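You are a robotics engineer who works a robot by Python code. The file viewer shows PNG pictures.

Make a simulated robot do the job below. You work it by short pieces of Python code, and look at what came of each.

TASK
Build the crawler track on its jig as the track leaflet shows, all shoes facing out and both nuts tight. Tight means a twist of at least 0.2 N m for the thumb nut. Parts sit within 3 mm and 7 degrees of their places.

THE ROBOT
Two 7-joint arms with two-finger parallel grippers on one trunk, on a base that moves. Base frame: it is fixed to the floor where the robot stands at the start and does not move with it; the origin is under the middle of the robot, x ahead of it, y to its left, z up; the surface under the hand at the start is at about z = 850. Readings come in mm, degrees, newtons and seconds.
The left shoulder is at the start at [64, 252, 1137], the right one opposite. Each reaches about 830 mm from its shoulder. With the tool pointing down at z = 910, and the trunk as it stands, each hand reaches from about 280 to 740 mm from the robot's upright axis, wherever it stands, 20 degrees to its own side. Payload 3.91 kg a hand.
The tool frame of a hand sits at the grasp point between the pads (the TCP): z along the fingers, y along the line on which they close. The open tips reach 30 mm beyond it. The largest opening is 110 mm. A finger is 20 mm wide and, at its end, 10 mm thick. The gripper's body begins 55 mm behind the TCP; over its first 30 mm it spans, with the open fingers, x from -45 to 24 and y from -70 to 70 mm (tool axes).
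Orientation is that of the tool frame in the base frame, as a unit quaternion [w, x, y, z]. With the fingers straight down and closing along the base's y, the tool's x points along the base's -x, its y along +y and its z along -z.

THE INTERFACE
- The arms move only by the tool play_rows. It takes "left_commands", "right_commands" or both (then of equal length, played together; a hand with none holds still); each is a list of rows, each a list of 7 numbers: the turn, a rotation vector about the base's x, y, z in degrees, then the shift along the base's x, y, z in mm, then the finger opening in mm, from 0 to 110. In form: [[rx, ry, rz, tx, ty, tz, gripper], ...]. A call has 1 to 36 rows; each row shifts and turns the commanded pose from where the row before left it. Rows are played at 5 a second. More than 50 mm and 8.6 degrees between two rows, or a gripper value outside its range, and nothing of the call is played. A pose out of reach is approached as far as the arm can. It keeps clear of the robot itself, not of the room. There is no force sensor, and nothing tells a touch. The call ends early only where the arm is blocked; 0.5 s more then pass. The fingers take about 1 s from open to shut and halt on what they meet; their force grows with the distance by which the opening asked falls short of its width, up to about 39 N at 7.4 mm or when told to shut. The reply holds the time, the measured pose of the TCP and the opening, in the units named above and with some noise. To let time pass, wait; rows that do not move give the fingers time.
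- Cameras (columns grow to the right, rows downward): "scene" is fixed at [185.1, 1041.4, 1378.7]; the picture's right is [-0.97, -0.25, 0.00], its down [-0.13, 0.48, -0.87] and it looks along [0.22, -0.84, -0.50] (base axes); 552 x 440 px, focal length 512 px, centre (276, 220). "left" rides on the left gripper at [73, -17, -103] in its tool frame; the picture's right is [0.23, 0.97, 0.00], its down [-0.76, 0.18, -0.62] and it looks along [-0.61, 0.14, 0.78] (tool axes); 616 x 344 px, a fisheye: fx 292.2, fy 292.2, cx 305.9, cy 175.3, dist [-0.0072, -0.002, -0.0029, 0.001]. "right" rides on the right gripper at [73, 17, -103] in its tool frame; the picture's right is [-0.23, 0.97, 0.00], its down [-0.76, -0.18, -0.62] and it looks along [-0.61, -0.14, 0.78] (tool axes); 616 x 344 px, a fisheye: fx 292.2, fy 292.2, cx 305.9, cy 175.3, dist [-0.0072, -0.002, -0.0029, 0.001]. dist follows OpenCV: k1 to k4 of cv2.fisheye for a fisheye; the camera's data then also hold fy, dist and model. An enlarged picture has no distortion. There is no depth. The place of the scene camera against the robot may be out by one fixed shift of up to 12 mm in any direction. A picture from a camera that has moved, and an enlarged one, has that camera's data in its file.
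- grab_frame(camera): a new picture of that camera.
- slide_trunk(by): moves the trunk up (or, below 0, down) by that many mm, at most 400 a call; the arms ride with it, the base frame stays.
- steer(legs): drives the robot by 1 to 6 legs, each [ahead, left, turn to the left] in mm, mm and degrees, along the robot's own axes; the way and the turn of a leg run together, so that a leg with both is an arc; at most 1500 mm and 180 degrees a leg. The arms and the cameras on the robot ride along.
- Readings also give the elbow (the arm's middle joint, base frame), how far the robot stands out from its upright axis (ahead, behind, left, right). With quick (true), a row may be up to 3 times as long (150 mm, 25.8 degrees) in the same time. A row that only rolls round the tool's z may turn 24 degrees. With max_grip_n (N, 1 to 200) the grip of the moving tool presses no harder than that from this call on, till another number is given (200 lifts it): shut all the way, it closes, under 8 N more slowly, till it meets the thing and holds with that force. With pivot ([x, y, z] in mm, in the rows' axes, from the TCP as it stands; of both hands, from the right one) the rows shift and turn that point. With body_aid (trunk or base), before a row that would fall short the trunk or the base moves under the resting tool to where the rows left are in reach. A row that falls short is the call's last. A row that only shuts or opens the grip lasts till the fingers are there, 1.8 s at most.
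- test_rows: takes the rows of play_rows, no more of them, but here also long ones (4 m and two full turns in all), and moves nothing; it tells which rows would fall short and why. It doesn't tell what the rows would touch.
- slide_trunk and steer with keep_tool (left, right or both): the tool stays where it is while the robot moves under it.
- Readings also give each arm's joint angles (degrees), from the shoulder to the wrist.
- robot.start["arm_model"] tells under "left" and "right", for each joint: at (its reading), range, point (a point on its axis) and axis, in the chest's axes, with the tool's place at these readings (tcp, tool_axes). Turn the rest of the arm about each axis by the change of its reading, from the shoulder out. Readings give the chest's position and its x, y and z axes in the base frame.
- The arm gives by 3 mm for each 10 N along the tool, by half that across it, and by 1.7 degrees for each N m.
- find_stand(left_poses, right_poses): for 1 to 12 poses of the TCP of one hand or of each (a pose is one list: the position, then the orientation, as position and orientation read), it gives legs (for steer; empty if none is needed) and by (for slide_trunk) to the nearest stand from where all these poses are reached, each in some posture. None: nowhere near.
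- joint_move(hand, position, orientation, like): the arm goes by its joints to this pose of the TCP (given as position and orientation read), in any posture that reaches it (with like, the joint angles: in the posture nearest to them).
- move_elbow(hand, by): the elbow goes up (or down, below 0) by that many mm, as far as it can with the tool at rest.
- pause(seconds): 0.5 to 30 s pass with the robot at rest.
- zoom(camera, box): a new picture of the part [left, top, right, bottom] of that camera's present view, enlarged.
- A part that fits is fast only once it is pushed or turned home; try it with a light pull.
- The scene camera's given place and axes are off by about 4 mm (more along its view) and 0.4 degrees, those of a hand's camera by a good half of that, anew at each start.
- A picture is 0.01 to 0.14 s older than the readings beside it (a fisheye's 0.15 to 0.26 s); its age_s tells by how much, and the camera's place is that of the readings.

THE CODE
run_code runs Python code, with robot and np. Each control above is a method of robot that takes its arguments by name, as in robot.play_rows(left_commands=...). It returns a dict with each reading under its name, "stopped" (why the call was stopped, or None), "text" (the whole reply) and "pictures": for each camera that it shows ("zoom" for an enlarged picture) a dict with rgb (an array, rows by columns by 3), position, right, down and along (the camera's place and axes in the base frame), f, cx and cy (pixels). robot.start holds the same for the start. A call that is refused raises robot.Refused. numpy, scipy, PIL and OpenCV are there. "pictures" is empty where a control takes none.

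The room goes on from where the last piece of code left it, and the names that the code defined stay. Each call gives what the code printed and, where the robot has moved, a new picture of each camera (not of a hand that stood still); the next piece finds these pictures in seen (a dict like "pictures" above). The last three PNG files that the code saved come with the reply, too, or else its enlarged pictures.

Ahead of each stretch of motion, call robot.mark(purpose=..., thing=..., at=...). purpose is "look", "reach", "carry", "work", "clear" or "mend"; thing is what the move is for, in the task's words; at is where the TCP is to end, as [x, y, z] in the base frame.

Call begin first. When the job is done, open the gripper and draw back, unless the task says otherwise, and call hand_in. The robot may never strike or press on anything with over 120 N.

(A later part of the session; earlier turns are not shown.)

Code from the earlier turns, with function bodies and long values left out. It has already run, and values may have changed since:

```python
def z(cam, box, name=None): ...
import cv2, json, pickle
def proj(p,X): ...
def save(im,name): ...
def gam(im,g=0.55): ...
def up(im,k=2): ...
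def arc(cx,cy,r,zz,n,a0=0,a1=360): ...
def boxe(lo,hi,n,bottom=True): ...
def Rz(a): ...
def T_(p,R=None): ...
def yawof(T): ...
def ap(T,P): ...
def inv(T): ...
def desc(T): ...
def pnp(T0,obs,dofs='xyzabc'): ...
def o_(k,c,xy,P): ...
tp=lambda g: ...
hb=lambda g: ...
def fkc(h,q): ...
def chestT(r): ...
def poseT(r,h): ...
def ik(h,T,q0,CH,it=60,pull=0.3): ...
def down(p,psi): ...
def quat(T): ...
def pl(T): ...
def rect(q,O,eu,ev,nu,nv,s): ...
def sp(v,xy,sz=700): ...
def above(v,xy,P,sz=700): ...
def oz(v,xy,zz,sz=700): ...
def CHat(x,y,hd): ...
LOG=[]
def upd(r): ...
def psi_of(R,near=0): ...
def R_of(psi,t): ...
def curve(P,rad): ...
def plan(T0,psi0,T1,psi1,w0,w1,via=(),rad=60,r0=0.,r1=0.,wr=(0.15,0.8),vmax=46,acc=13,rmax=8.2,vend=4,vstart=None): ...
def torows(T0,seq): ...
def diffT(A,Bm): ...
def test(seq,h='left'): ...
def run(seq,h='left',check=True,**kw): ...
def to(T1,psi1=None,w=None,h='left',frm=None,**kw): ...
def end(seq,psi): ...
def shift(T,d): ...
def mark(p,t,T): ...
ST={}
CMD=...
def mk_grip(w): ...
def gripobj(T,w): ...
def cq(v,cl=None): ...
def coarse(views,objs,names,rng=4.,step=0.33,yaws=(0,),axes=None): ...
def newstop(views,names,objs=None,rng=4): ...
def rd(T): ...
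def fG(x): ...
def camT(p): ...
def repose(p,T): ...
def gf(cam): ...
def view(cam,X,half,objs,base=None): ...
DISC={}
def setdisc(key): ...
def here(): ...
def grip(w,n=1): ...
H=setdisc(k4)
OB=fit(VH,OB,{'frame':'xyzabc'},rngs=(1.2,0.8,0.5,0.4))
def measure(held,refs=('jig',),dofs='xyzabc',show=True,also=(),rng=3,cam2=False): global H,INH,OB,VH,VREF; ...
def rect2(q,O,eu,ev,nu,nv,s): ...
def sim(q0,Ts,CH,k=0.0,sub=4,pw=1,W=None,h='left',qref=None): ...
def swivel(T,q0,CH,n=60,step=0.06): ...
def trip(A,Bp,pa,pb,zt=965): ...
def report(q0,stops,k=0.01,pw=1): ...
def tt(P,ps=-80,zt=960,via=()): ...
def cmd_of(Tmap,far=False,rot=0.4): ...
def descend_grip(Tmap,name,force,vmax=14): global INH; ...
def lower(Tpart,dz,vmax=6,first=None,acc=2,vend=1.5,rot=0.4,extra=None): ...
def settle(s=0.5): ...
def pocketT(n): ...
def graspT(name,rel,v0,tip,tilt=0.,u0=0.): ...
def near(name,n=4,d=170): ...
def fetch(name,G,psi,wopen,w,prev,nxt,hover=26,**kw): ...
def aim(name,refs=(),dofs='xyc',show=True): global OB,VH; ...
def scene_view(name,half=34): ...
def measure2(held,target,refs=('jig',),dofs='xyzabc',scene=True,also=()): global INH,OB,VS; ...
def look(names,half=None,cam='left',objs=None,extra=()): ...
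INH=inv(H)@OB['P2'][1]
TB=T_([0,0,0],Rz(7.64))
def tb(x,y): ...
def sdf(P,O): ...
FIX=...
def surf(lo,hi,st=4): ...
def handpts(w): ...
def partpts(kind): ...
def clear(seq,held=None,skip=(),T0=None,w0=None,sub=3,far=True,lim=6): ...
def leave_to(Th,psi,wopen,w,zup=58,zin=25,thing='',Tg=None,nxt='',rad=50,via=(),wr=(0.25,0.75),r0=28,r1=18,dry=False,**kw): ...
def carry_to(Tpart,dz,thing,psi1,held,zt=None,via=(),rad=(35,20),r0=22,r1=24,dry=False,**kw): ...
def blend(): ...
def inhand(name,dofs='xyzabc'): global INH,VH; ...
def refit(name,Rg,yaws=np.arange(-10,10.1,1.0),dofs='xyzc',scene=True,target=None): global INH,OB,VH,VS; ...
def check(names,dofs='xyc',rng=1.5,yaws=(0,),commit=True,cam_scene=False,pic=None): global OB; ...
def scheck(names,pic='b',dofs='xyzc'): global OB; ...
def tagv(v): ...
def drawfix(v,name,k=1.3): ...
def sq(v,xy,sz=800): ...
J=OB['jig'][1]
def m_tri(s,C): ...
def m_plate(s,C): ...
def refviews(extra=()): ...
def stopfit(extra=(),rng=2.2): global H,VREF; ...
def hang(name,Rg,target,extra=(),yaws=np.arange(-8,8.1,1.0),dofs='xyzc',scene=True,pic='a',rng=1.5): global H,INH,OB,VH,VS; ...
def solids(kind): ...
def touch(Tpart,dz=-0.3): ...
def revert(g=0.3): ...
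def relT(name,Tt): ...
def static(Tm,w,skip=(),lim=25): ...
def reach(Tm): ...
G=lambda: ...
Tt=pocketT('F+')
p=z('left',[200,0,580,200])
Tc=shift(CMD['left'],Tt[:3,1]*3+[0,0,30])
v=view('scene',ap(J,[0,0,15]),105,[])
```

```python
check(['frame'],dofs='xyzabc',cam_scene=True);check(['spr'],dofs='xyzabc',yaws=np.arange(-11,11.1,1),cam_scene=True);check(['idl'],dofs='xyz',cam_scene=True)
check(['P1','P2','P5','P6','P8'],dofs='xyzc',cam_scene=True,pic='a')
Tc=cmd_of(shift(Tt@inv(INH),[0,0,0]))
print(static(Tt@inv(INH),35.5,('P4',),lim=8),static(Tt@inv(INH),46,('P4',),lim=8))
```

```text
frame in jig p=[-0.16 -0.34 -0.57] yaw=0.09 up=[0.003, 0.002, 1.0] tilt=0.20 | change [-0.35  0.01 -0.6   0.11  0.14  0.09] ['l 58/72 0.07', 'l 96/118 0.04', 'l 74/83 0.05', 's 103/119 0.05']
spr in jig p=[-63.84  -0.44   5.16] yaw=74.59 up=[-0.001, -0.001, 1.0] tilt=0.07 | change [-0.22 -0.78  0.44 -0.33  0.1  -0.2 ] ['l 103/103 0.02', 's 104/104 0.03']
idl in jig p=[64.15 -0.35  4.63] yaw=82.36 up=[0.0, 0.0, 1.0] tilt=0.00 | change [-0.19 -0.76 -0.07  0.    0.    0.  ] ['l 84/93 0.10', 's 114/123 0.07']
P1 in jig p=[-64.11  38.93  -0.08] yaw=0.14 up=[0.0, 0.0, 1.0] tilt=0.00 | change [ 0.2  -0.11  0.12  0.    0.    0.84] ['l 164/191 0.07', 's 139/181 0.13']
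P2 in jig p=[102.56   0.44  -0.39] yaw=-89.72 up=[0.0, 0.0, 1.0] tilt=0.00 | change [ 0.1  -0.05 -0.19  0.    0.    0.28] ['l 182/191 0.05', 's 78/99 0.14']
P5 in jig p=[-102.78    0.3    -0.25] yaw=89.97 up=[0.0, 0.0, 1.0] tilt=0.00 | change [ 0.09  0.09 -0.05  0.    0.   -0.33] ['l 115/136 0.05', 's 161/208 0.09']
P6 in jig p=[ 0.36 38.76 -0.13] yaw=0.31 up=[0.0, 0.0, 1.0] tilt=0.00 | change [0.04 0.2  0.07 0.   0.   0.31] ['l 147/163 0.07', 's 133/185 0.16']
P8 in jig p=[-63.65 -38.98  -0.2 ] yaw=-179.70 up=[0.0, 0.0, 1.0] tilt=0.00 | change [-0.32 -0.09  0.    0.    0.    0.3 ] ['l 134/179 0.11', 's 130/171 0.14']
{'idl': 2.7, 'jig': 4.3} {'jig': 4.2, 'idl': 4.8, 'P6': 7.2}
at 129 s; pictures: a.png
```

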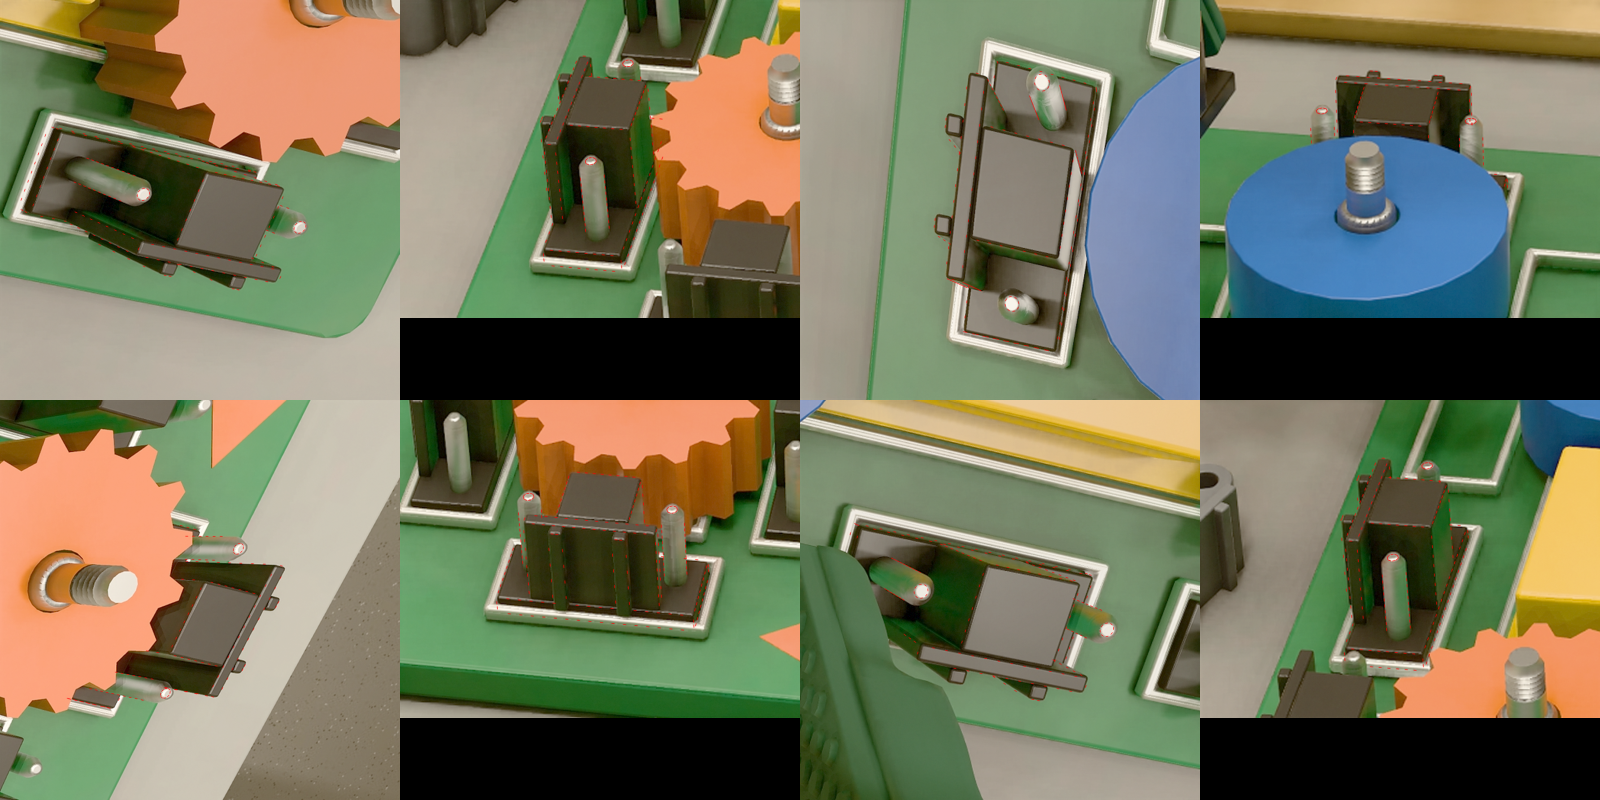

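```python
mark('carry','pin link',Tt@inv(INH))
Tc=cmd_of(Tt@T_([0,1.6,31])@inv(INH))
r=run(to(Tc,vmax=5,acc=2,vend=2,rmax=4));settle()
hang('P4',None,Tt,dofs='xyzabc',yaws=(-2,0,2),pic='a')
```

```text
t=130.1 n=4 meas-cmd [-3.34, -0.03, -2.81, -0.27, 0.19, -0.08] w 35.5 psi 19 q [99, 71, -71, 75, 90, -110, 22]
@130.6 offset [-1.5, -0.6, 1.63, 0.06, 0.0, 0.09] disc [-4.94, -0.63, -1.08, -0.23, 0.19, -0.1] {'jig': ['l 31/36 0.14', 'l 96/124 0.12', 'l 67/78 0.13', 'l 81/110 0.12'], 'tri': ['l 36/36 0.03', 'l 36/36 0.02']}
HAND rel target p=[ 0.28  1.8  29.19] yaw=-0.21 up=[-0.009, 0.007, 1.0] tilt=0.66 {'P4': ['l 155/167 0.06']}
BOTH rel target p=[ 0.38  1.61 29.53] yaw=-0.51 up=[-0.009, 0.011, 1.0] tilt=0.80 ['l 154/169 0.06', 's 36/62 0.14'] offset [-1.52 -0.62  1.62]
in hand p=[-1.82 -0.46 38.09] yaw=-78.50 up=[0.32, 0.029, -0.947] tilt=161.25
at 131 s; pictures: scene, left, a.png
```

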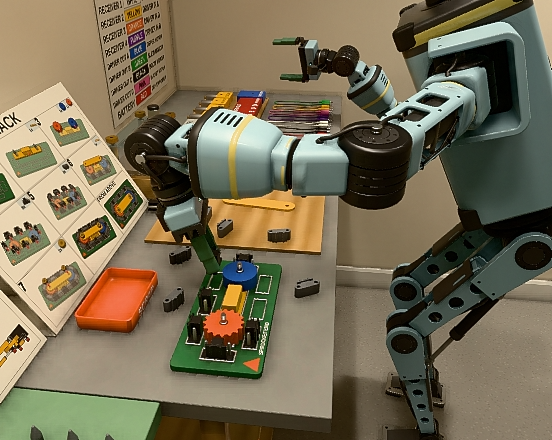

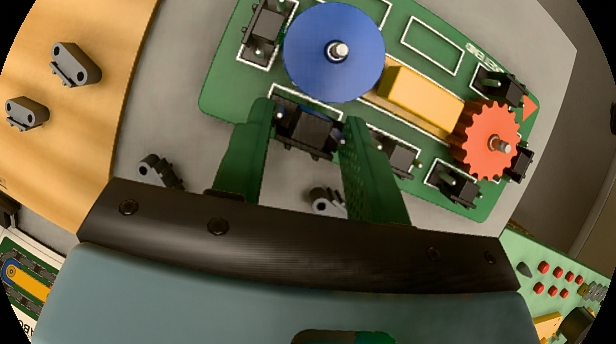

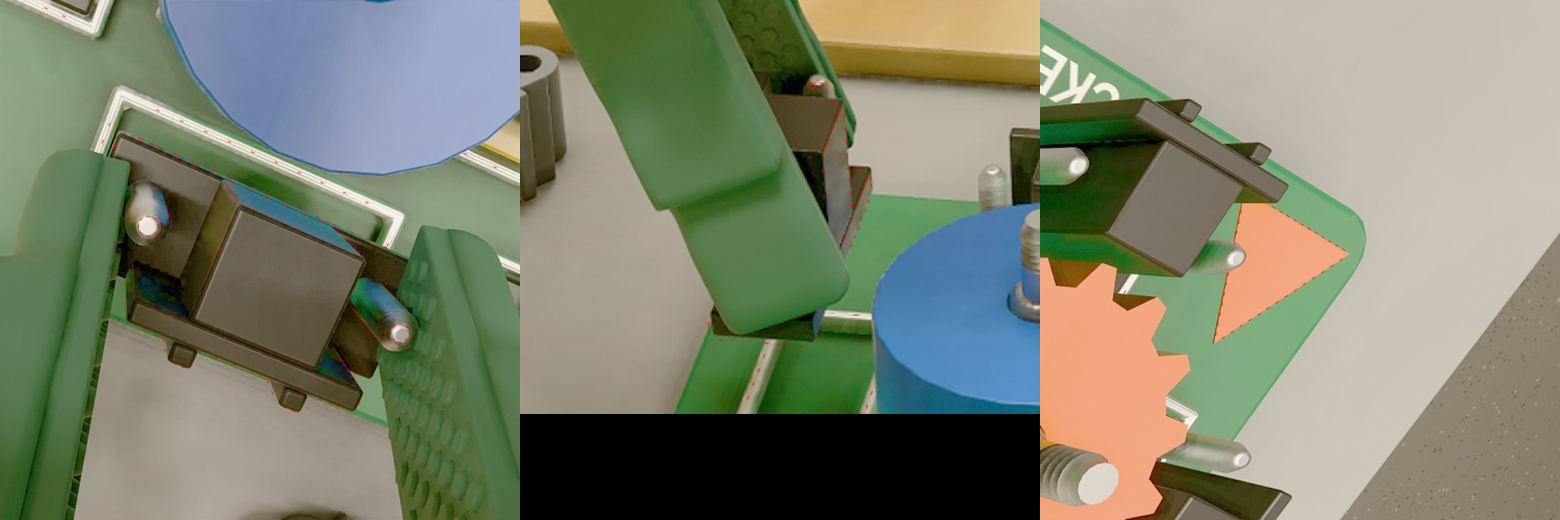

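```python
Tc=cmd_of(Tt@T_([0,0.4,5.2])@inv(INH))
r=run(to(Tc,vmax=7,acc=2.5,vend=2));settle()
hang('P4',None,Tt,dofs='xyzabc',yaws=(0,),pic='b')
e=relT('P4',Tt)
if np.abs(e[:2,3]).max()<1.6 and abs(yawof(e))<2:
    r=lower(Tt,-0.3,vmax=2,acc=1,first=1.0,rot=0.5);settle()
    hang('P4',None,Tt,dofs='xyzabc',yaws=(0,))
```

```text
t=131.9 n=5 meas-cmd [-3.22, -1.06, -1.91, -0.01, 0.28, -0.06] w 35.5 psi 20 q [100, 72, -75, 76, 91, -105, 23]
@132.4 offset [-2.5, 0.6, 1.04, -0.09, -0.01, 0.0] disc [-5.72, -0.46, -0.77, -0.1, 0.26, -0.06] {'jig': ['l 19/30 0.21', 'l 75/90 0.13', 'l 36/61 0.18', 'l 81/110 0.15'], 'tri': ['l 31/31 0.07', 'l 31/31 0.01']}
HAND rel target p=[-0.19 -0.55  5.64] yaw=0.15 up=[-0.003, 0.008, 1.0] tilt=0.49 {'P4': ['l 161/168 0.04']}
BOTH rel target p=[-0.14 -0.68  6.15] yaw=0.13 up=[-0.001, 0.005, 1.0] tilt=0.29 ['l 157/165 0.05', 's 44/50 0.10'] offset [-2.58  0.57  0.91]
in hand p=[-1.41 -0.57 37.46] yaw=-78.62 up=[0.318, 0.031, -0.948] tilt=161.36
t=133.5 n=4 meas-cmd [-4.65, 0.58, -2.31, -0.12, -0.07, 0.12] w 35.5 psi 19 q [99, 72, -75, 76, 91, -104, 23]
@134.0 offset [-0.91, -0.62, 2.46, -0.01, 0.02, 0.02] disc [-5.56, -0.04, 0.15, -0.13, -0.05, 0.14] {'jig': ['l 18/28 0.11', 'l 74/82 0.08', 'l 39/59 0.10', 'l 82/111 0.12'], 'tri': ['l 30/30 0.03', 'l 30/30 0.01']}
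HAND rel target p=[-0.48  0.67 -0.07] yaw=0.32 up=[0.001, -0.007, 1.0] tilt=0.38 {'P4': ['l 158/167 0.05']}
BOTH rel target p=[-0.65  0.82  0.53] yaw=0.26 up=[0.012, -0.018, 1.0] tilt=1.24 ['l 158/159 0.06', 's 34/51 0.20'] offset [-0.93 -0.64  2.46]
in hand p=[-1.93 -0.31 37.49] yaw=-78.96 up=[0.335, 0.02, -0.942] tilt=160.41
at 134 s; pictures: scene, left, b.png, a.png
```

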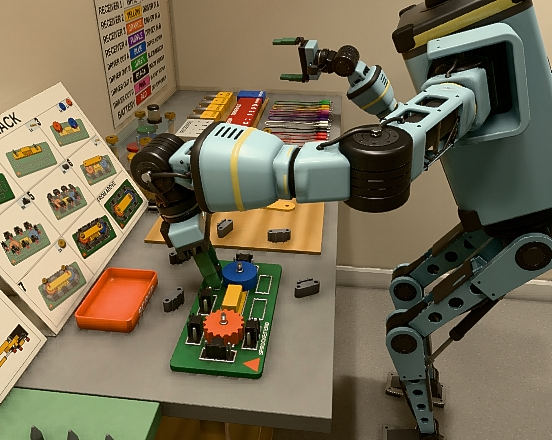

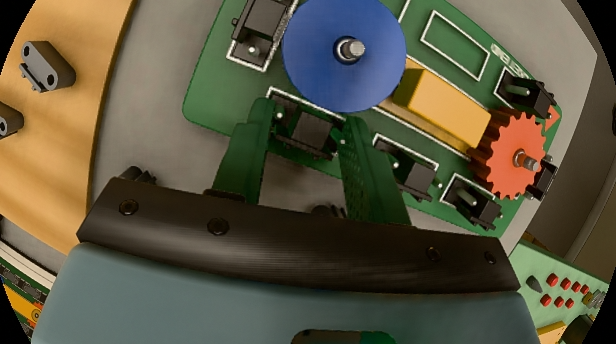

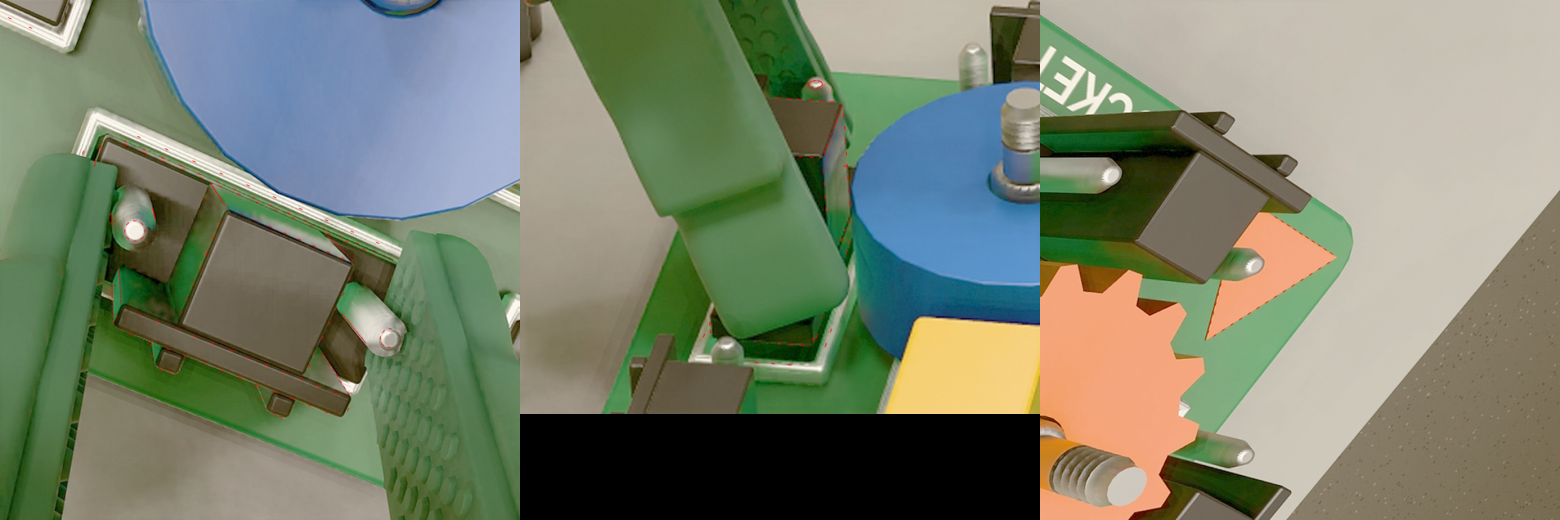

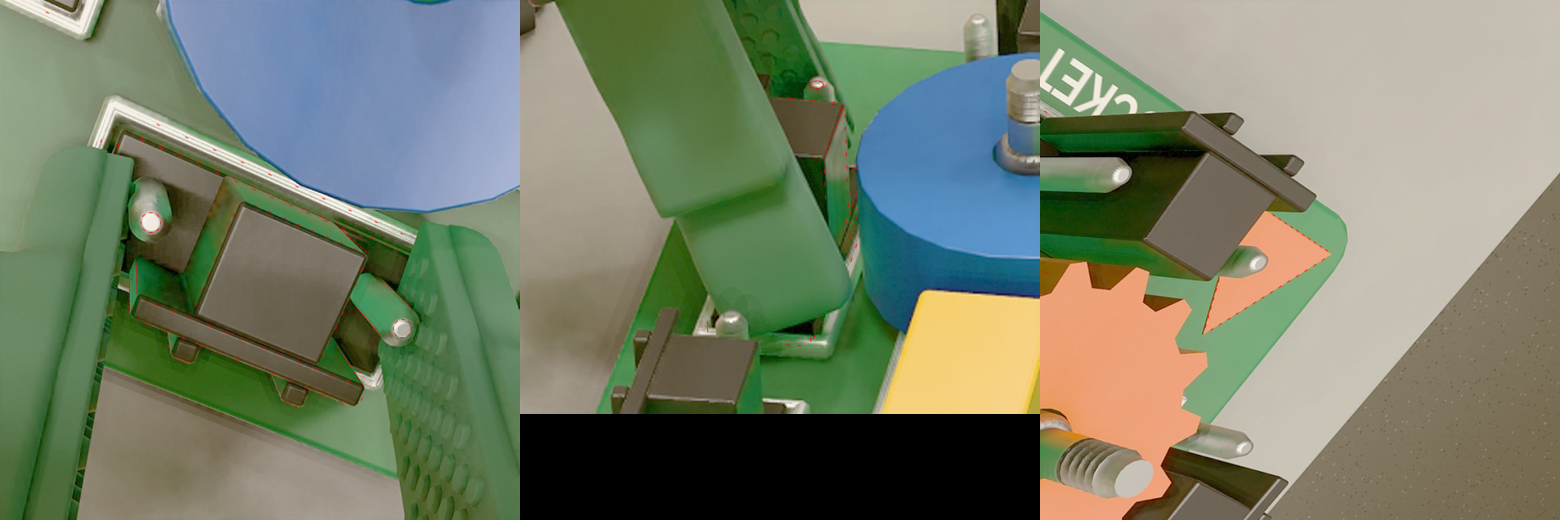

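```python
OB['P4']=('pin',Tt@T_([-0.45,0.5,-0.2],Rz(0.3)))
G=lambda:graspT('P7',0,3.25,10.5,-12)
print(static(G(),34,('P7',)),reach(G()))
sv=DISC['avg'].copy();DISC['avg']=np.array([-3.8,-0.5,0,0,0,0])
fetch('P7',G,65,46,34,'pin link','pin link',zup=62,zin=40,r0=45,r1=40,hover=28,via=[[560,0,985]],rad=[45,150,35])
aim('P7',('N1',),dofs='xyzabc')
scheck(['P4','P6'])
```

```text
{'tester': 8.5, 'board': 9.4, 'table': 11.6} ([109, 2, -83, 51, 78, -80, 113], 0.0)
clearance (mm,row of 18): {'hand-P4': (3.7, 1)}
t=134.6 n=1 meas-cmd [-4.65, 0.58, -2.21, -0.1, -0.18, 0.12] w 46.6 psi 19 q [99, 72, -75, 76, 91, -104, 23]
t=138.6 n=18 meas-cmd [-2.65, -1.58, -1.59, -0.01, 0.07, 0.33] w 33.8 psi 65 q [108, 3, -77, 54, 75, -85, 114]
@138.6 offset [-1.41, 0.7, 1.42, -0.01, 0.01, 0.0] {'P7': ['l 160/191 0.10'], 'N1': ['l 42/82 0.21']}
disc [-4.07, -0.87, -0.17, -0.02, 0.08, 0.33]
P7 p=[ 667.6  -161.01  857.37] yaw=62.40 up=[-0.038, 0.322, 0.946] tilt=18.93 | l 166/190 0.06
moved by [ 0.31 -0.06 -1.03 -1.05 -0.35  0.15]
P4 scene: in jig p=[63.72 38.79 -0.2 ] yaw=-0.13 up=[0.0, 0.0, 1.0] tilt=0.00 | change [-0.33 -0.22  0.    0.    0.   -0.43] ['s 146/168 0.09']
P6 scene: in jig p=[ 0.35 38.76 -0.13] yaw=0.68 up=[0.0, 0.0, 1.0] tilt=0.00 | change [-0.    0.    0.    0.    0.    0.38] ['s 141/185 0.13']
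at 139 s; pictures: scene, left, a.png, b.png
```

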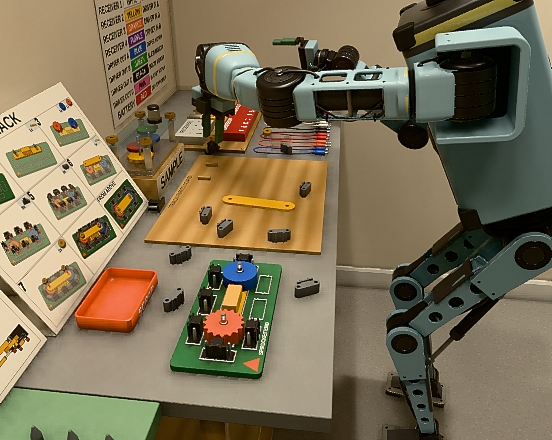

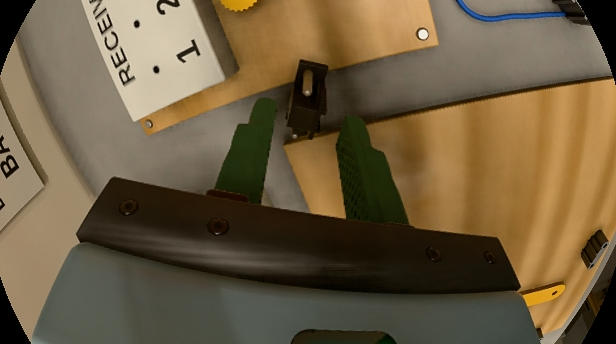

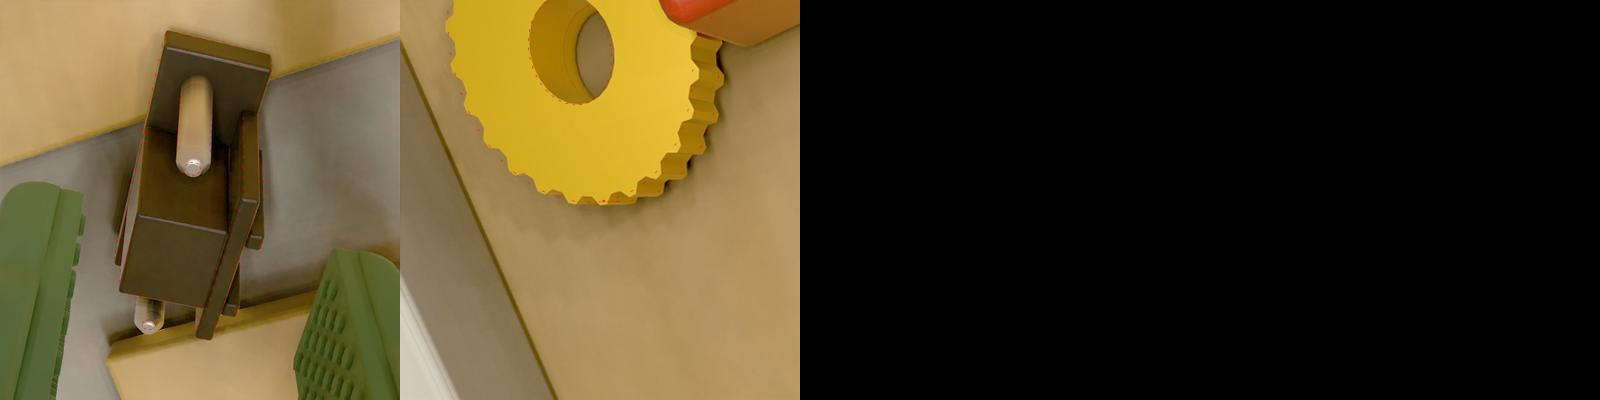

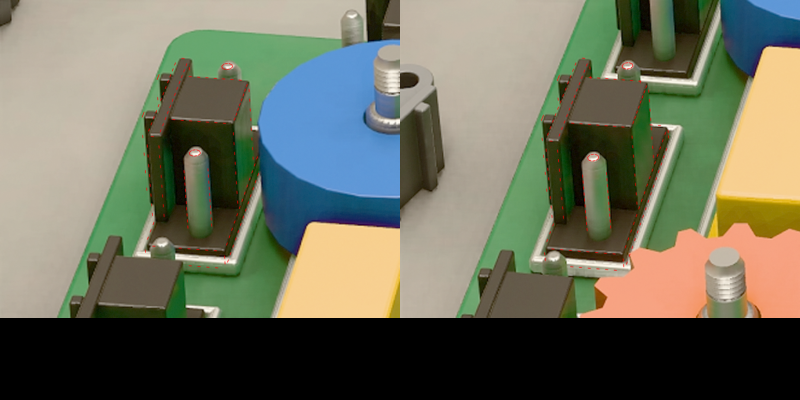

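```python
OB['P4']=('pin',Tt@T_([-0.3,0.15,-0.2]))
DISC['d']=DISC['d']*np.array([.9,1,.7,1,1,1])
r=descend_grip(G(),'P7',26)
o=inhand('P7','xyzabc')
DISC['avg']=np.array([-3.3,-0.2,-0.3,0,0,0])
Tt=pocketT('N0')
r=carry_to(Tt,8,'pin link',98,'P7',r0=50,r1=90,rad=(45,22),acc=10);settle()
hang('P7',None,Tt,dofs='xyzabc',yaws=(-1,0,1))
```

```text
t=140.9 n=5 meas-cmd [-3.34, -1.41, -1.6, 0.13, 0.14, 0.24] w 18.3 psi 65 q [105, 3, -77, 52, 73, -82, 113]
in hand p=[ 1.3  -3.44 38.92] yaw=-179.82 up=[-0.204, 0.003, -0.979] tilt=168.25 | change [-0.89 -0.19 -1.35  0.21 -0.25  0.13] {'P7': ['l 110/122 0.04']}
clearance (mm,row of 20): {}
t=145.6 n=21 meas-cmd [-2.46, -1.09, -1.73, 0.06, 0.07, 0.12] w 18.3 psi 98 q [95, 99, -78, 109, 79, -84, 110]
@146.1 offset [-2.16, 0.69, 1.91, -0.0, -0.01, -0.01] disc [-4.82, -0.39, 0.18, 0.06, 0.07, 0.11] {'jig': ['l 48/66 0.12', 'l 25/29 0.08', 'l 38/42 0.08', 'l 24/36 0.05']}
HAND rel target p=[-0.07  1.62  8.62] yaw=0.20 up=[0.0, 0.0, 1.0] tilt=0.01 {'P7': ['l 121/129 0.04']}
BOTH rel target p=[-0.29  1.78  9.11] yaw=0.56 up=[-0.006, -0.009, 1.0] tilt=0.60 ['l 119/130 0.06', 's 116/133 0.11'] offset [-2.18  0.64  1.98]
in hand p=[ 1.48 -3.27 38.31] yaw=179.74 up=[-0.199, -0.005, -0.98] tilt=168.50
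at 146 s; pictures: scene, left, a.png
```

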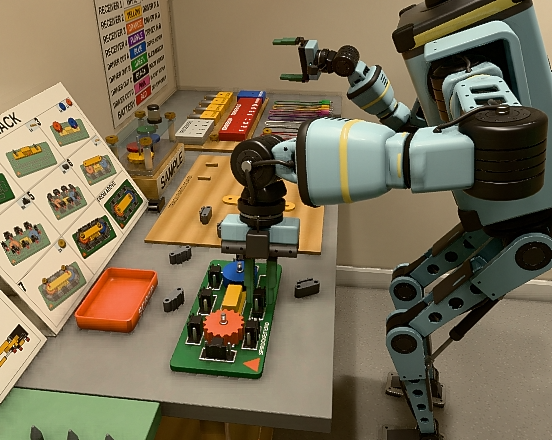

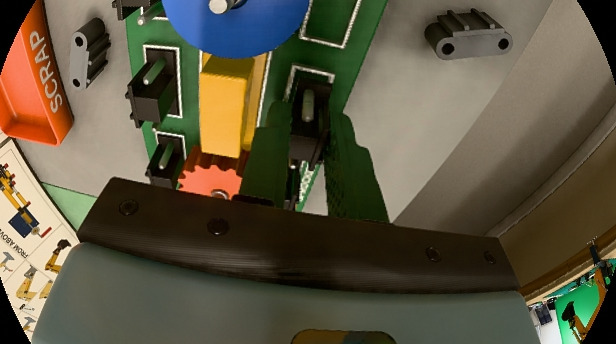

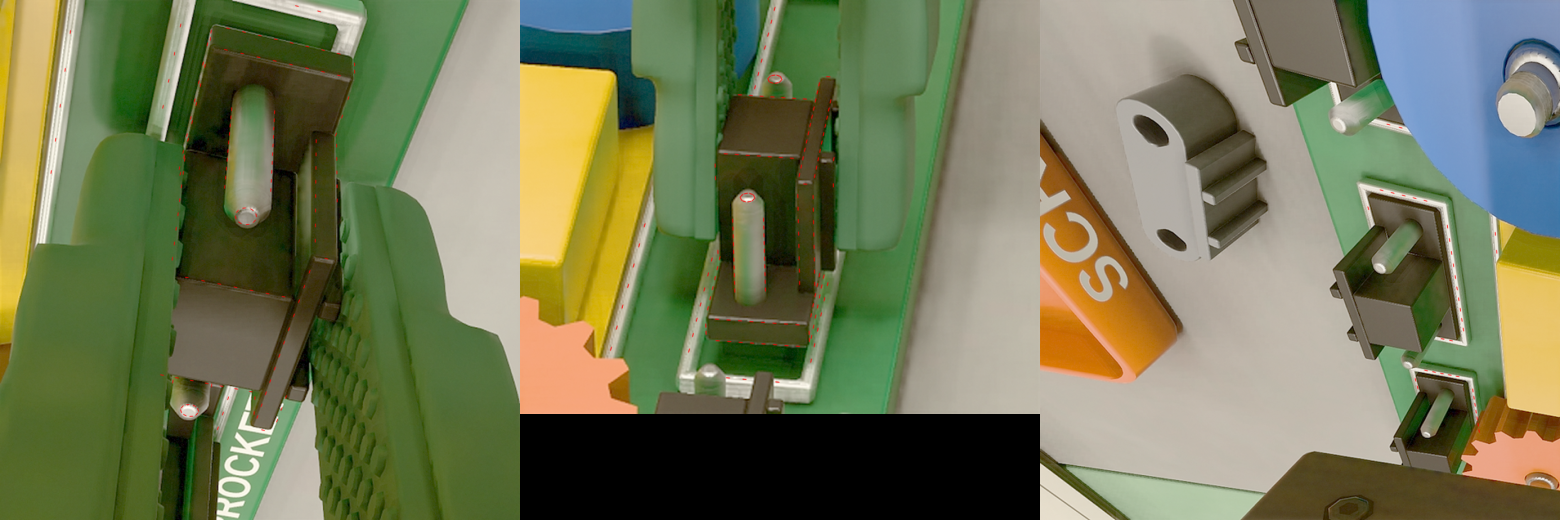

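```python
hang('P7',None,Tt,dofs='xyzabc',yaws=(0,),scene=False,pic=None)
OB['P7']=('pin',shift(OB['P7'][1],Tt[:3,:3]@[-0.15,0.05,0.45]));INH=inv(H)@OB['P7'][1]
revert(0.15);r=lower(Tt,-0.4,vmax=2.6,acc=1,first=2.5,rot=0.5);settle()
hang('P7',None,Tt,dofs='xyzabc',yaws=(0,))
```

```text
@146.1 offset [-2.16, 0.69, 1.91, -0.0, -0.01, -0.01] disc [-4.82, -0.39, 0.18, 0.06, 0.07, 0.11] {'jig': ['l 48/66 0.12', 'l 25/29 0.08', 'l 38/42 0.08', 'l 24/36 0.05']}
HAND rel target p=[-0.18  1.64  8.68] yaw=0.23 up=[0.002, -0.002, 1.0] tilt=0.15 {'P7': ['l 116/129 0.05']}
in hand p=[ 1.49 -3.37 38.69] yaw=-179.94 up=[-0.207, 0.002, -0.978] tilt=168.07
t=147.2 n=5 meas-cmd [-4.46, -0.65, -0.63, -0.09, 0.12, 0.29] w 18.3 psi 98 q [94, 99, -79, 108, 78, -82, 110]
@147.7 offset [-0.51, 0.99, 1.55, 0.02, 0.0, 0.01] disc [-4.87, 0.14, 0.92, -0.07, 0.12, 0.31] {'jig': ['l 44/57 0.05', 'l 24/28 0.06', 'l 36/37 0.07', 'l 24/34 0.05']}
HAND rel target p=[0.99 0.14 0.12] yaw=-0.09 up=[-0.014, -0.002, 1.0] tilt=0.81 {'P7': ['l 116/121 0.06']}
BOTH rel target p=[0.67 0.44 0.43] yaw=0.57 up=[-0.011, -0.014, 1.0] tilt=1.05 ['l 116/122 0.08', 's 105/128 0.09'] offset [-0.52  0.96  1.58]
in hand p=[ 1.36 -3.22 38.22] yaw=179.74 up=[-0.194, -0.01, -0.981] tilt=168.80
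at 148 s; pictures: scene, left, a.png
```

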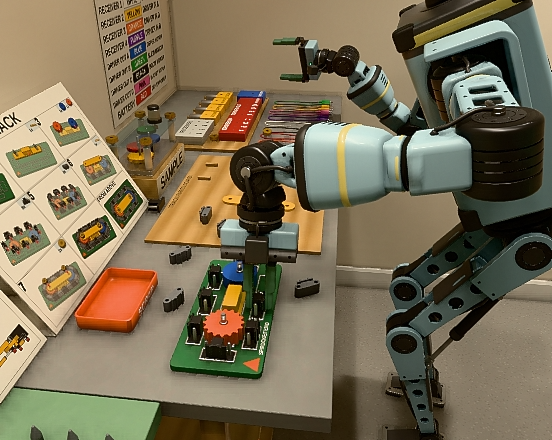

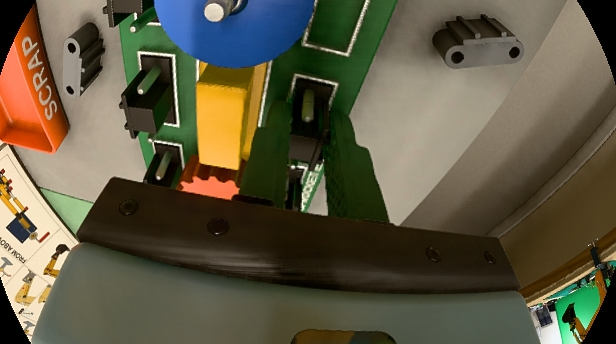

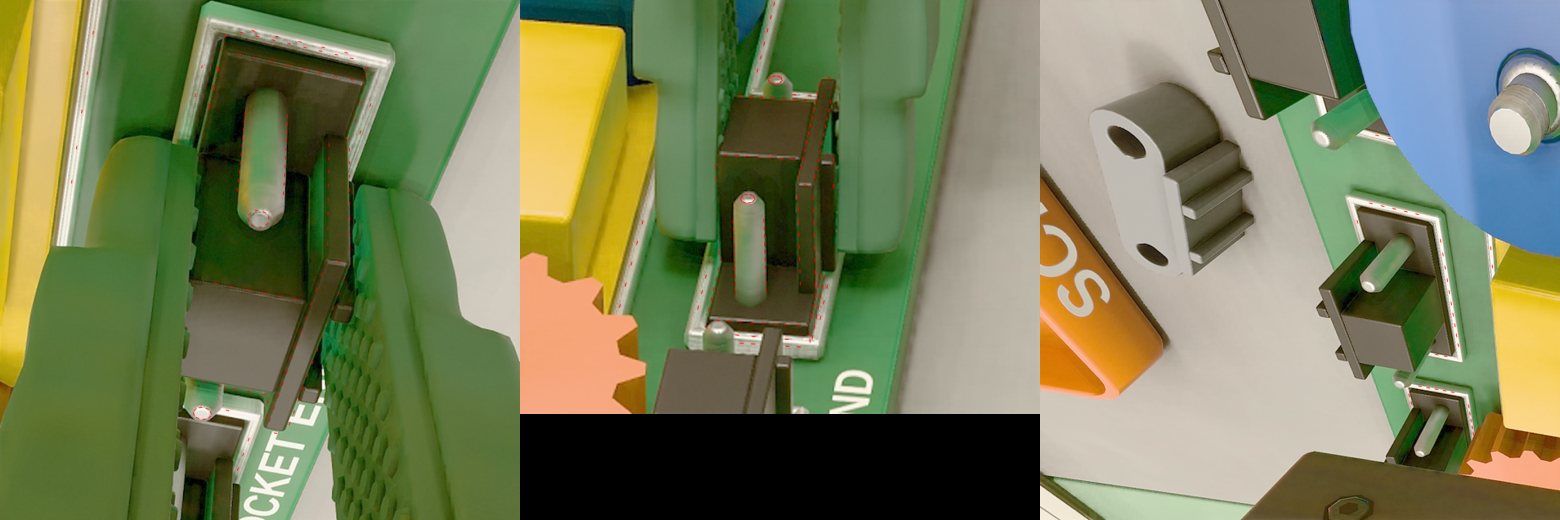

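```python
OB['P7']=('pin',Tt@T_([0.55,0.2,-0.2],Rz(0.2)))
def g3(al,camlow=True,wc=15.5,vt=8.5):
    # tool in the link's frame: pointing along +v, raised by al; camera on the base side (camlow) or the pin side
    zt=np.array([0,np.cos(np.radians(al)),-np.sin(np.radians(al))]);xt=np.array([0,-np.sin(np.radians(al)),-np.cos(np.radians(al))])*(1 if camlow else -1)
    R=np.stack([xt,np.cross(zt,xt),zt],1);tip=np.array([0,0,wc])+zt*vt
    return T_(tip-30*zt,R)
for camlow in (True,False):
    for al in (0,5,10,15,20):
        Tm=OB['P3'][1]@g3(al,camlow);print('pick',camlow,al,'psi %.0f'%psi_of(Tm[:3,:3])[0],static(Tm,48,('P3',)),reach(Tm))
for yp in (400,450,500):
  for yw in (0,20,-20):
    Ts=TB@T_([338,yp,851.3],Rz(-90+yw));Tm=Ts@g3(8,True)
    print('set',yp,yw,Ts[:3,3].round(0),static(Tm,37,('P3',)),reach(Tm))
```

```text
pick True 0 psi 10 {'sample': -11.2, 'table': 4.1, 'leaflet': 5.4, 'board': 12.6} ([110, 32, -87, 52, 86, -86, 30], 0.0)
pick True 5 psi 10 {'sample': -11.4, 'table': 3.3, 'leaflet': 5.6, 'board': 11.9} ([111, 26, -89, 41, 90, -90, 24], 0.0)
pick True 10 psi 10 {'sample': -10.5, 'table': 2.5, 'leaflet': 5.5, 'board': 11.3} ([111, 18, -87, 23, 89, -95, 15], 0.0)
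pick True 15 psi 10 {'sample': -9.5, 'leaflet': -2.1, 'table': 1.8, 'board': 10.8} ([111, 9, -85, 5, 87, -99, 5], 15.0)
pick True 20 psi 10 {'sample': -8.6, 'leaflet': -3.5, 'table': 1.2, 'board': 10.4} ([111, 8, -83, 2, 84, -104, 4], 33.4)
pick False 0 psi -170 {'sample': -11.4, 'leaflet': -3.4, 'table': 4.1, 'board': 12.6} ([111, 32, -90, 52, 88, -85, -150], 0.0)
pick False 5 psi -170 {'sample': -10.9, 'leaflet': -3.3, 'table': 3.3, 'board': 11.9} ([111, 26, -90, 41, 90, -89, -156], 0.0)
pick False 10 psi -170 {'sample': -9.8, 'leaflet': -3.5, 'table': 2.5, 'board': 11.3} ([111, 18, -88, 23, 90, -95, -165], 0.0)
pick False 15 psi -170 {'sample': -8.7, 'leaflet': -3.4, 'table': 1.8, 'board': 10.8} ([111, 8, -86, 2, 87, -99, -172], 19.9)
pick False 20 psi -170 {'sample': -7.8, 'leaflet': -3.5, 'table': 1.2, 'board': 10.4} ([111, 8, -85, 2, 86, -104, -172], 36.6)
set 400 0 [282. 441. 851.] {'table': 4.4} ([127, 142, -136, 115, 41, 25, 18], 0.0)
set 400 20 [282. 441. 851.] {'table': 4.4} ([64, 108, -116, 126, -64, -79, 155], 0.0)
set 400 -20 [282. 441. 851.] {'table': 4.4} ([63, 109, -114, 100, 67, 72, 10], 0.0)
set 450 0 [275. 491. 851.] {'table': 4.4} ([123, 135, -135, 105, 44, 33, 23], 0.0)
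set 450 20 [275. 491. 851.] {'table': 4.4} ([71, 111, -120, 118, -67, -72, 163], 0.0)
set 450 -20 [275. 491. 851.] {'table': 4.4} ([48, 105, -106, 89, 70, 81, 16], 0.0)
set 500 0 [269. 540. 851.] {'table': 4.4} ([122, 130, -134, 94, 41, 39, 31], 0.0)
set 500 20 [269. 540. 851.] {'table': 4.4} ([94, 118, -131, 109, -76, -56, 168], 0.0)
set 500 -20 [269. 540. 851.] {'table': 4.4} ([39, 100, -101, 75, 73, 88, 24], 0.0)
at 148 s; pictures: none, as the robot has not moved
```

```python
v=view('scene',ap(H,[0,0,-80]),110,[]);q=cq(v);k=2.2
im=cv2.resize(gam(v['pic']['rgb'],0.6),None,fx=k,fy=k,interpolation=cv2.INTER_CUBIC)
BOD=[([-26,-65,-76],[25,65,-55]),([-28,-64,-113],[26,64,-76]),([-45,-22,-115],[-26,22,-68]),([-42,-42,-135],[42,42,-113])]
for lo,hi in BOD:
    for P,_ in boxe(lo,hi,(14,24,8)):
        for u in proj(q,ap(H,P))*k: cv2.circle(im,(int(u[0]),int(u[1])),1,(255,0,0),-1)
save(im,'a')
```

```text
at 148 s; pictures: a.png
```

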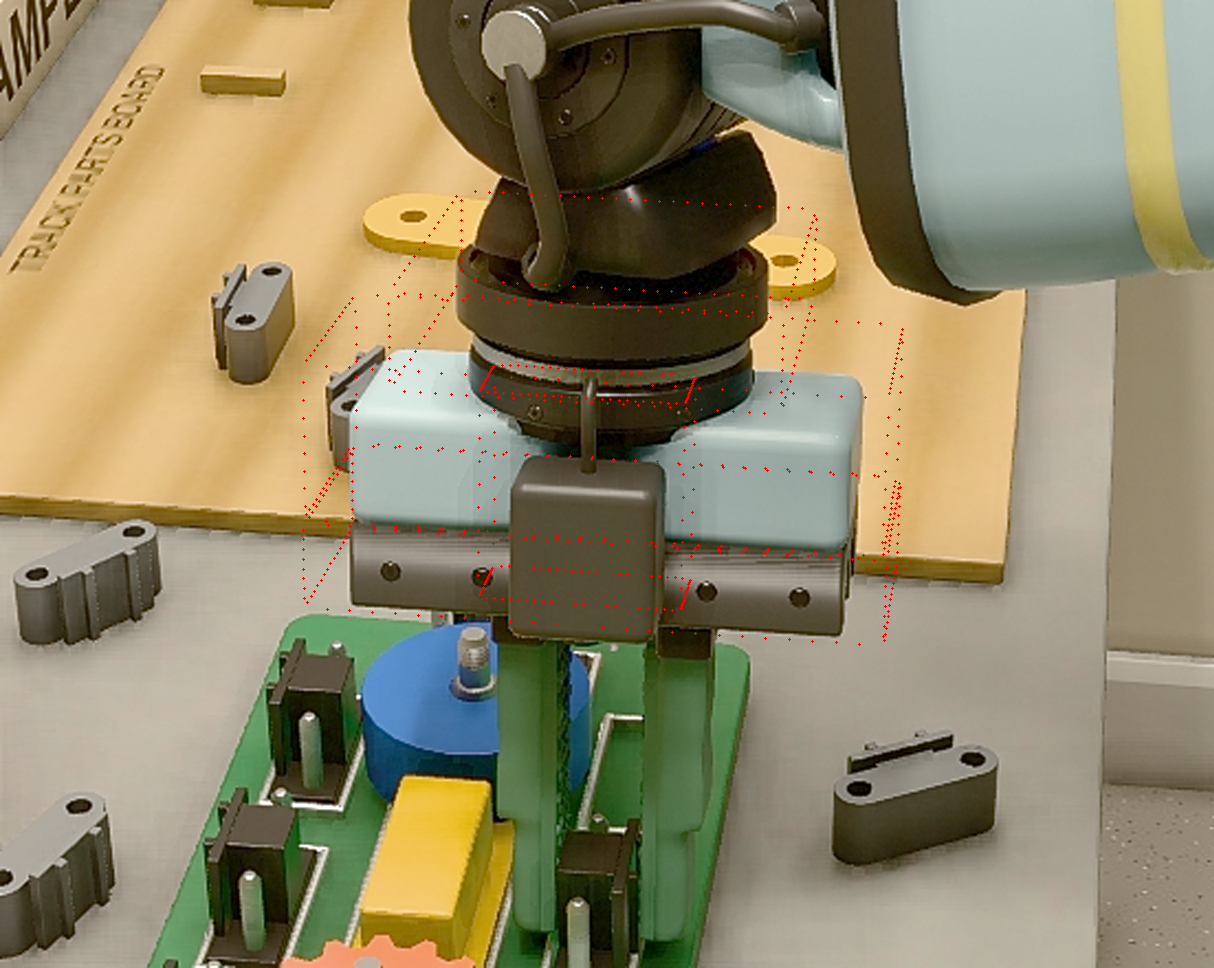

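```python
_BODY=np.vstack([surf([-26,-57,-106],[25,57,-55],7),surf([-46,-18,-106],[-26,18,-60],7),surf([55,-38,-128],[96,4,-85],8)]+[arc(0,0,36,zz,28)[0] for zz in (-110,-120,-130,-140)]+[arc(0,0,55,zz,30)[0] for zz in (-160,-175,-190)])
for camlow in (True,False):
  for al,roll in ((0,0),(0,4),(0,7),(-5,0),(-5,4),(-8,0),(-8,3),(-12,0)):
    Tm=OB['P3'][1]@T_([0,0,0],Rz(roll))@g3(al,camlow);print('pick',camlow,al,roll,Tm[:3,2].round(2),static(Tm,48,('P3',)),reach(Tm))
```

```text
pick True 0 0 [-0.  0. -1.] {'sample': -5.6, 'table': 4.1, 'leaflet': 5.4, 'board': 12.6} ([110, 32, -87, 52, 86, -86, 30], 0.0)
pick True 0 4 [-0.01  0.07 -1.  ] {'sample': -12.9, 'table': 1.8, 'leaflet': 4.3, 'board': 12.6} ([111, 30, -90, 51, 85, -87, 31], 0.0)
pick True 0 7 [-0.02  0.12 -0.99] {'sample': -12.5, 'table': 0.0, 'leaflet': 3.5, 'board': 12.6} ([112, 29, -92, 51, 83, -88, 32], 0.0)
pick True -5 0 [ 0.09  0.02 -1.  ] {'sample': -3.1, 'table': 3.3, 'leaflet': 5.3, 'board': 13.0} ([109, 35, -86, 60, 82, -82, 35], 0.0)
pick True -5 4 [ 0.07  0.08 -0.99] {'sample': -5.9, 'table': 0.9, 'leaflet': 4.3, 'board': 13.2} ([110, 34, -88, 60, 80, -84, 36], 0.0)
pick True -8 0 [ 0.14  0.02 -0.99] {'sample': 0.3, 'table': 2.8, 'leaflet': 5.3, 'board': 13.1} ([108, 37, -85, 65, 79, -81, 37], 0.0)
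pick True -8 3 [ 0.13  0.08 -0.99] {'sample': -1.5, 'table': 1.1, 'leaflet': 4.5, 'board': 13.4} ([109, 36, -87, 64, 78, -82, 38], 0.0)
pick True -12 0 [ 0.2   0.04 -0.98] {'table': 2.2, 'sample': 3.2, 'leaflet': 5.3, 'board': 13.3} ([107, 40, -84, 70, 75, -78, 40], 0.0)
pick False 0 0 [-0.  0. -1.] {'sample': -5.5, 'leaflet': -3.4, 'table': 4.1, 'board': 12.6} ([111, 32, -90, 52, 88, -85, -150], 0.0)
pick False 0 4 [-0.01  0.07 -1.  ] {'sample': -12.0, 'leaflet': -3.5, 'table': 1.8, 'board': 12.6} ([112, 30, -92, 51, 86, -86, -149], 0.0)
pick False 0 7 [-0.02  0.12 -0.99] {'sample': -11.8, 'leaflet': -3.3, 'table': 0.0, 'board': 12.6} ([113, 29, -94, 51, 85, -87, -148], 0.0)
pick False -5 0 [ 0.09  0.02 -1.  ] {'sample': -2.2, 'table': 3.3, 'leaflet': 5.3, 'board': 13.0} ([111, 35, -89, 60, 84, -81, -145], 0.0)
pick False -5 4 [ 0.07  0.08 -0.99] {'sample': -4.9, 'table': 0.9, 'leaflet': 4.3, 'board': 13.2} ([112, 34, -92, 60, 83, -82, -144], 0.0)
pick False -8 0 [ 0.14  0.02 -0.99] {'sample': 1.1, 'table': 2.8, 'leaflet': 5.3, 'board': 13.1} ([111, 38, -89, 65, 82, -79, -143], 0.0)
pick False -8 3 [ 0.13  0.08 -0.99] {'sample': -0.6, 'table': 1.1, 'leaflet': 4.5, 'board': 13.4} ([112, 36, -91, 64, 81, -80, -141], 0.0)
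pick False -12 0 [ 0.2   0.04 -0.98] {'table': 2.2, 'sample': 3.2, 'leaflet': 5.3, 'board': 13.3} ([110, 40, -89, 70, 79, -76, -139], 0.0)
at 148 s; pictures: none, as the robot has not moved
```

```python
import inspect
print({k:(v if k!='CH' else None) for k,v in ST.items()})
print(CMD)
r=robot.grab_frame(camera='scene')
from PIL import Image
Image.fromarray(r['pictures']['scene']['rgb']).resize((1104,880)).save('s.png')
print(list(FIX.keys()))
for k in OB: print(k,OB[k][0],desc(OB[k][1]))
for al in (-5,-8,-10,-12,-15):
  for roll in (0,-4,-8,-12):
    G=OB['P3'][1]@T_([0,0,0],Rz(roll))@g3(al)
    print(al,roll,static(G,48,skip=('P3',),lim=12))
```

```text
{'r': {'stopped': None, 'text': 't: 147.7\nleft_position: [358.9, 444.5, 900.0]\nleft_orientation: [-0.066, 0.75, -0.653, -0.079]\nleft_width: 18.3\nleft_joint angles: [94.1, 98.6, -78.5, 108.2, 78.4, -82.4, 109.8]\nleft_elbow: [67.1, 428.2, 1145.5]\nright_position: [553.5, -530.5, 1026.2]\nright_orientation: [0.585, 0.46, 0.57, 0.347]\nright_width: 110.0\nright_joint angles: [32.0, 23.3, 8.2, 132.5, 5.2, -54.3, 88.5]\nright_elbow: [141.0, -545.7, 832.3]\ntrunk travel left (down, up): [-399.0, 115.0]\nrobot x, y, heading: [14.1, -153.9, 0.1]\nstands out: [573.0, 292.0, 651.0, 455.0]\nchest position: [64.2, -156.4, 1142.9]\nchest axes: [[0.8912, 0.0013, -0.4535], [-0.0015, 1.0, 0.0001], [0.4535, 0.0006, 0.8912]]', 't': 147.7, 'left_position': [358.9, 444.5, 900.0], 'left_orientation': [-0.066, 0.75, -0.653, -0.079], 'left_width': 18.3, 'left_joint angles': [94.1, 98.6, -78.5, 108.2, 78.4, -82.4, 109.8], 'left_elbow': [67.1, 428.2, 1145.5], 'right_position': [553.5, -530.5, 1026.2], 'right_orientation': [0.585, 0.46, 0.57, 0.347], 'right_width': 110.0, 'right_joint angles': [32.0, 23.3, 8.2, 132.5, 5.2, -54.3, 88.5],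 'right_elbow': [141.0, -545.7, 832.3], 'trunk travel left (down, up)': [-399.0, 115.0], 'robot x, y, heading': [14.1, -153.9, 0.1], 'stands out': [573.0, 292.0, 651.0, 455.0], 'chest position': [64.2, -156.4, 1142.9], 'chest axes': [[0.8912, 0.0013, -0.4535], [-0.0015, 1.0, 0.0001], [0.4535, 0.0006, 0.8912]], 'pictures': {}}, 'left': array([[  0.13,  -0.99,  -0.03, 358.9 ],
       [ -0.97,  -0.14,   0.2 , 444.5 ],
       [ -0.2 ,   0.  ,  -0.98, 900.  ],
       [  0.  ,   0.  ,   0.  ,   1.  ]]), 'right': array([[   0.11,    0.12,    0.99,  553.5 ],
       [   0.93,    0.34,   -0.14, -530.5 ],
       [  -0.35,    0.93,   -0.07, 1026.2 ],
       [   0.  ,    0.  ,    0.  ,    1.  ]]), 'q': array([ 94.1,  98.6, -78.5, 108.2,  78.4, -82.4, 109.8]), 'CH': None, 'w': 18.3}
{'left': array([[  0.13,  -0.99,  -0.03, 363.26],
       [ -0.97,  -0.13,   0.2 , 445.35],
       [ -0.21,   0.  ,  -0.98, 900.63],
       [  0.  ,   0.  ,   0.  ,   1.  ]]), 'right': array([[  -1.,    0.,    0.,  345.],
       [   0.,    1.,    0., -320.],
       [   0.,    0.,   -1., 1150.],
       [   0.,    0.,    0.,    1.]]), 'psi_left': np.float64(97.62860199670621), 'psi_right': np.float64(0.0), 'w_left': np.float64(0.0), 'w_right': np.float64(110.0)}
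['table', 'board', 'tester', 'sample', 'scrap', 'leaflet']
B1 bush p=[499.16 457.82 851.03] yaw=77.49 up=[0.0, 0.0, 1.0] tilt=0.00
B2 bush p=[541.2  334.8  851.09] yaw=57.28 up=[0.0, 0.0, 1.0] tilt=0.00
B3 bush p=[488.36 236.63 859.04] yaw=-103.44 up=[0.0, 0.0, 1.0] tilt=0.00
B4 bush p=[543.27 195.54 859.07] yaw=-83.47 up=[0.0, 0.0, 1.0] tilt=0.00
B5 bush p=[380.87 233.38 859.14] yaw=22.48 up=[0.0, 0.0, 1.0] tilt=0.00
B6 bush p=[370.08  27.06 859.09] yaw=-98.05 up=[0.0, 0.0, 1.0] tilt=0.00
P2 pin p=[413.42 355.28 863.06] yaw=-172.08 up=[0.0, 0.0, 1.0] tilt=0.00
P5 pin p=[385.98 558.78 863.2 ] yaw=7.61 up=[0.0, 0.0, 1.0] tilt=0.00
P6 pin p=[437.81 461.67 863.32] yaw=-82.05 up=[0.0, 0.0, 1.0] tilt=0.00
P4 pin p=[446.27 398.89 863.25] yaw=-82.36 up=[0.0, 0.0, 1.0] tilt=0.00
jig jig p=[399.35 456.87 863.45] yaw=-82.36 up=[0.0, 0.0, 1.0] tilt=0.00
frame frame p=[398.99 456.99 862.88] yaw=-82.27 up=[0.002, -0.003, 1.0] tilt=0.20
bar bar p=[459.62 105.57 858.96] yaw=0.63 up=[0.0, 0.0, 1.0] tilt=0.00
idl idl p=[407.53 393.24 868.09] yaw=0.00 up=[0.0, 0.0, 1.0] tilt=0.00
spr spr p=[390.42 520.09 868.61] yaw=-7.77 up=[-0.001, 0.001, 1.0] tilt=0.07
P1 pin p=[429.41 525.59 863.37] yaw=-82.22 up=[0.0, 0.0, 1.0] tilt=0.00
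P3 pin p=[658.3  165.3  863.96] yaw=-80.20 up=[0.985, 0.17, -0.0] tilt=90.01
P7 pin p=[360.77 452.25 863.25] yaw=97.84 up=[0.0, 0.0, 1.0] tilt=0.00
P8 pin p=[352.25 514.77 863.25] yaw=97.94 up=[0.0, 0.0, 1.0] tilt=0.00
B7 bush p=[ 473.88 -216.23  853.2 ] yaw=-43.29 up=[0.036, -0.114, 0.993] tilt=6.84
B8 bush p=[296.77 375.62 851.2 ] yaw=-142.33 up=[0.0, 0.0, 1.0] tilt=0.00
N1 nut p=[ 686.81 -231.01  861.58] yaw=0.00 up=[0.0, -0.002, 1.0] tilt=0.10
N2 nut p=[ 561.58 -336.13  853.65] yaw=0.11 up=[-0.137, 0.236, 0.962] tilt=15.86
tri tri p=[399.35 456.87 863.45] yaw=-82.36 up=[0.0, 0.0, 1.0] tilt=0.00
-5 0 {'sample': -3.1, 'table': 3.3, 'leaflet': 5.3}
-5 -4 {'sample': -0.5, 'table': 1.0, 'leaflet': 4.4}
-5 -8 {'table': -1.3, 'leaflet': 3.6, 'sample': 5.8}
-5 -12 {'table': -3.5, 'leaflet': 3.4, 'sample': 7.3}
-8 0 {'sample': 0.3, 'table': 2.8, 'leaflet': 5.3}
-8 -4 {'table': 0.5, 'sample': 1.7, 'leaflet': 4.4}
-8 -8 {'table': -1.8, 'leaflet': 3.4, 'sample': 5.8}
-8 -12 {'table': -4.0, 'leaflet': 3.0, 'sample': 7.4}
-10 0 {'table': 2.5, 'sample': 2.6, 'leaflet': 5.3}
-10 -4 {'table': 0.2, 'leaflet': 4.4, 'sample': 4.5}
-10 -8 {'table': -2.1, 'leaflet': 3.3, 'sample': 6.4}
-10 -12 {'table': -4.3, 'leaflet': 2.8, 'sample': 7.5}
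-12 0 {'table': 2.2, 'sample': 3.2, 'leaflet': 5.3}
-12 -4 {'table': -0.1, 'leaflet': 4.4, 'sample': 4.7}
-12 -8 {'table': -2.3, 'leaflet': 3.2, 'sample': 6.4}
-12 -12 {'table': -4.6, 'leaflet': 2.7, 'sample': 7.5, 'board': 11.7}
-15 0 {'table': 1.8, 'sample': 3.6, 'leaflet': 5.4}
-15 -4 {'table': -0.5, 'leaflet': 4.5, 'sample': 5.0}
-15 -8 {'table': -2.7, 'leaflet': 3.2, 'sample': 6.7, 'board': 11.9}
-15 -12 {'table': -5.0, 'leaflet': 2.5, 'sample': 7.6, 'board': 11.3}
at 148 s; pictures: s.png
```

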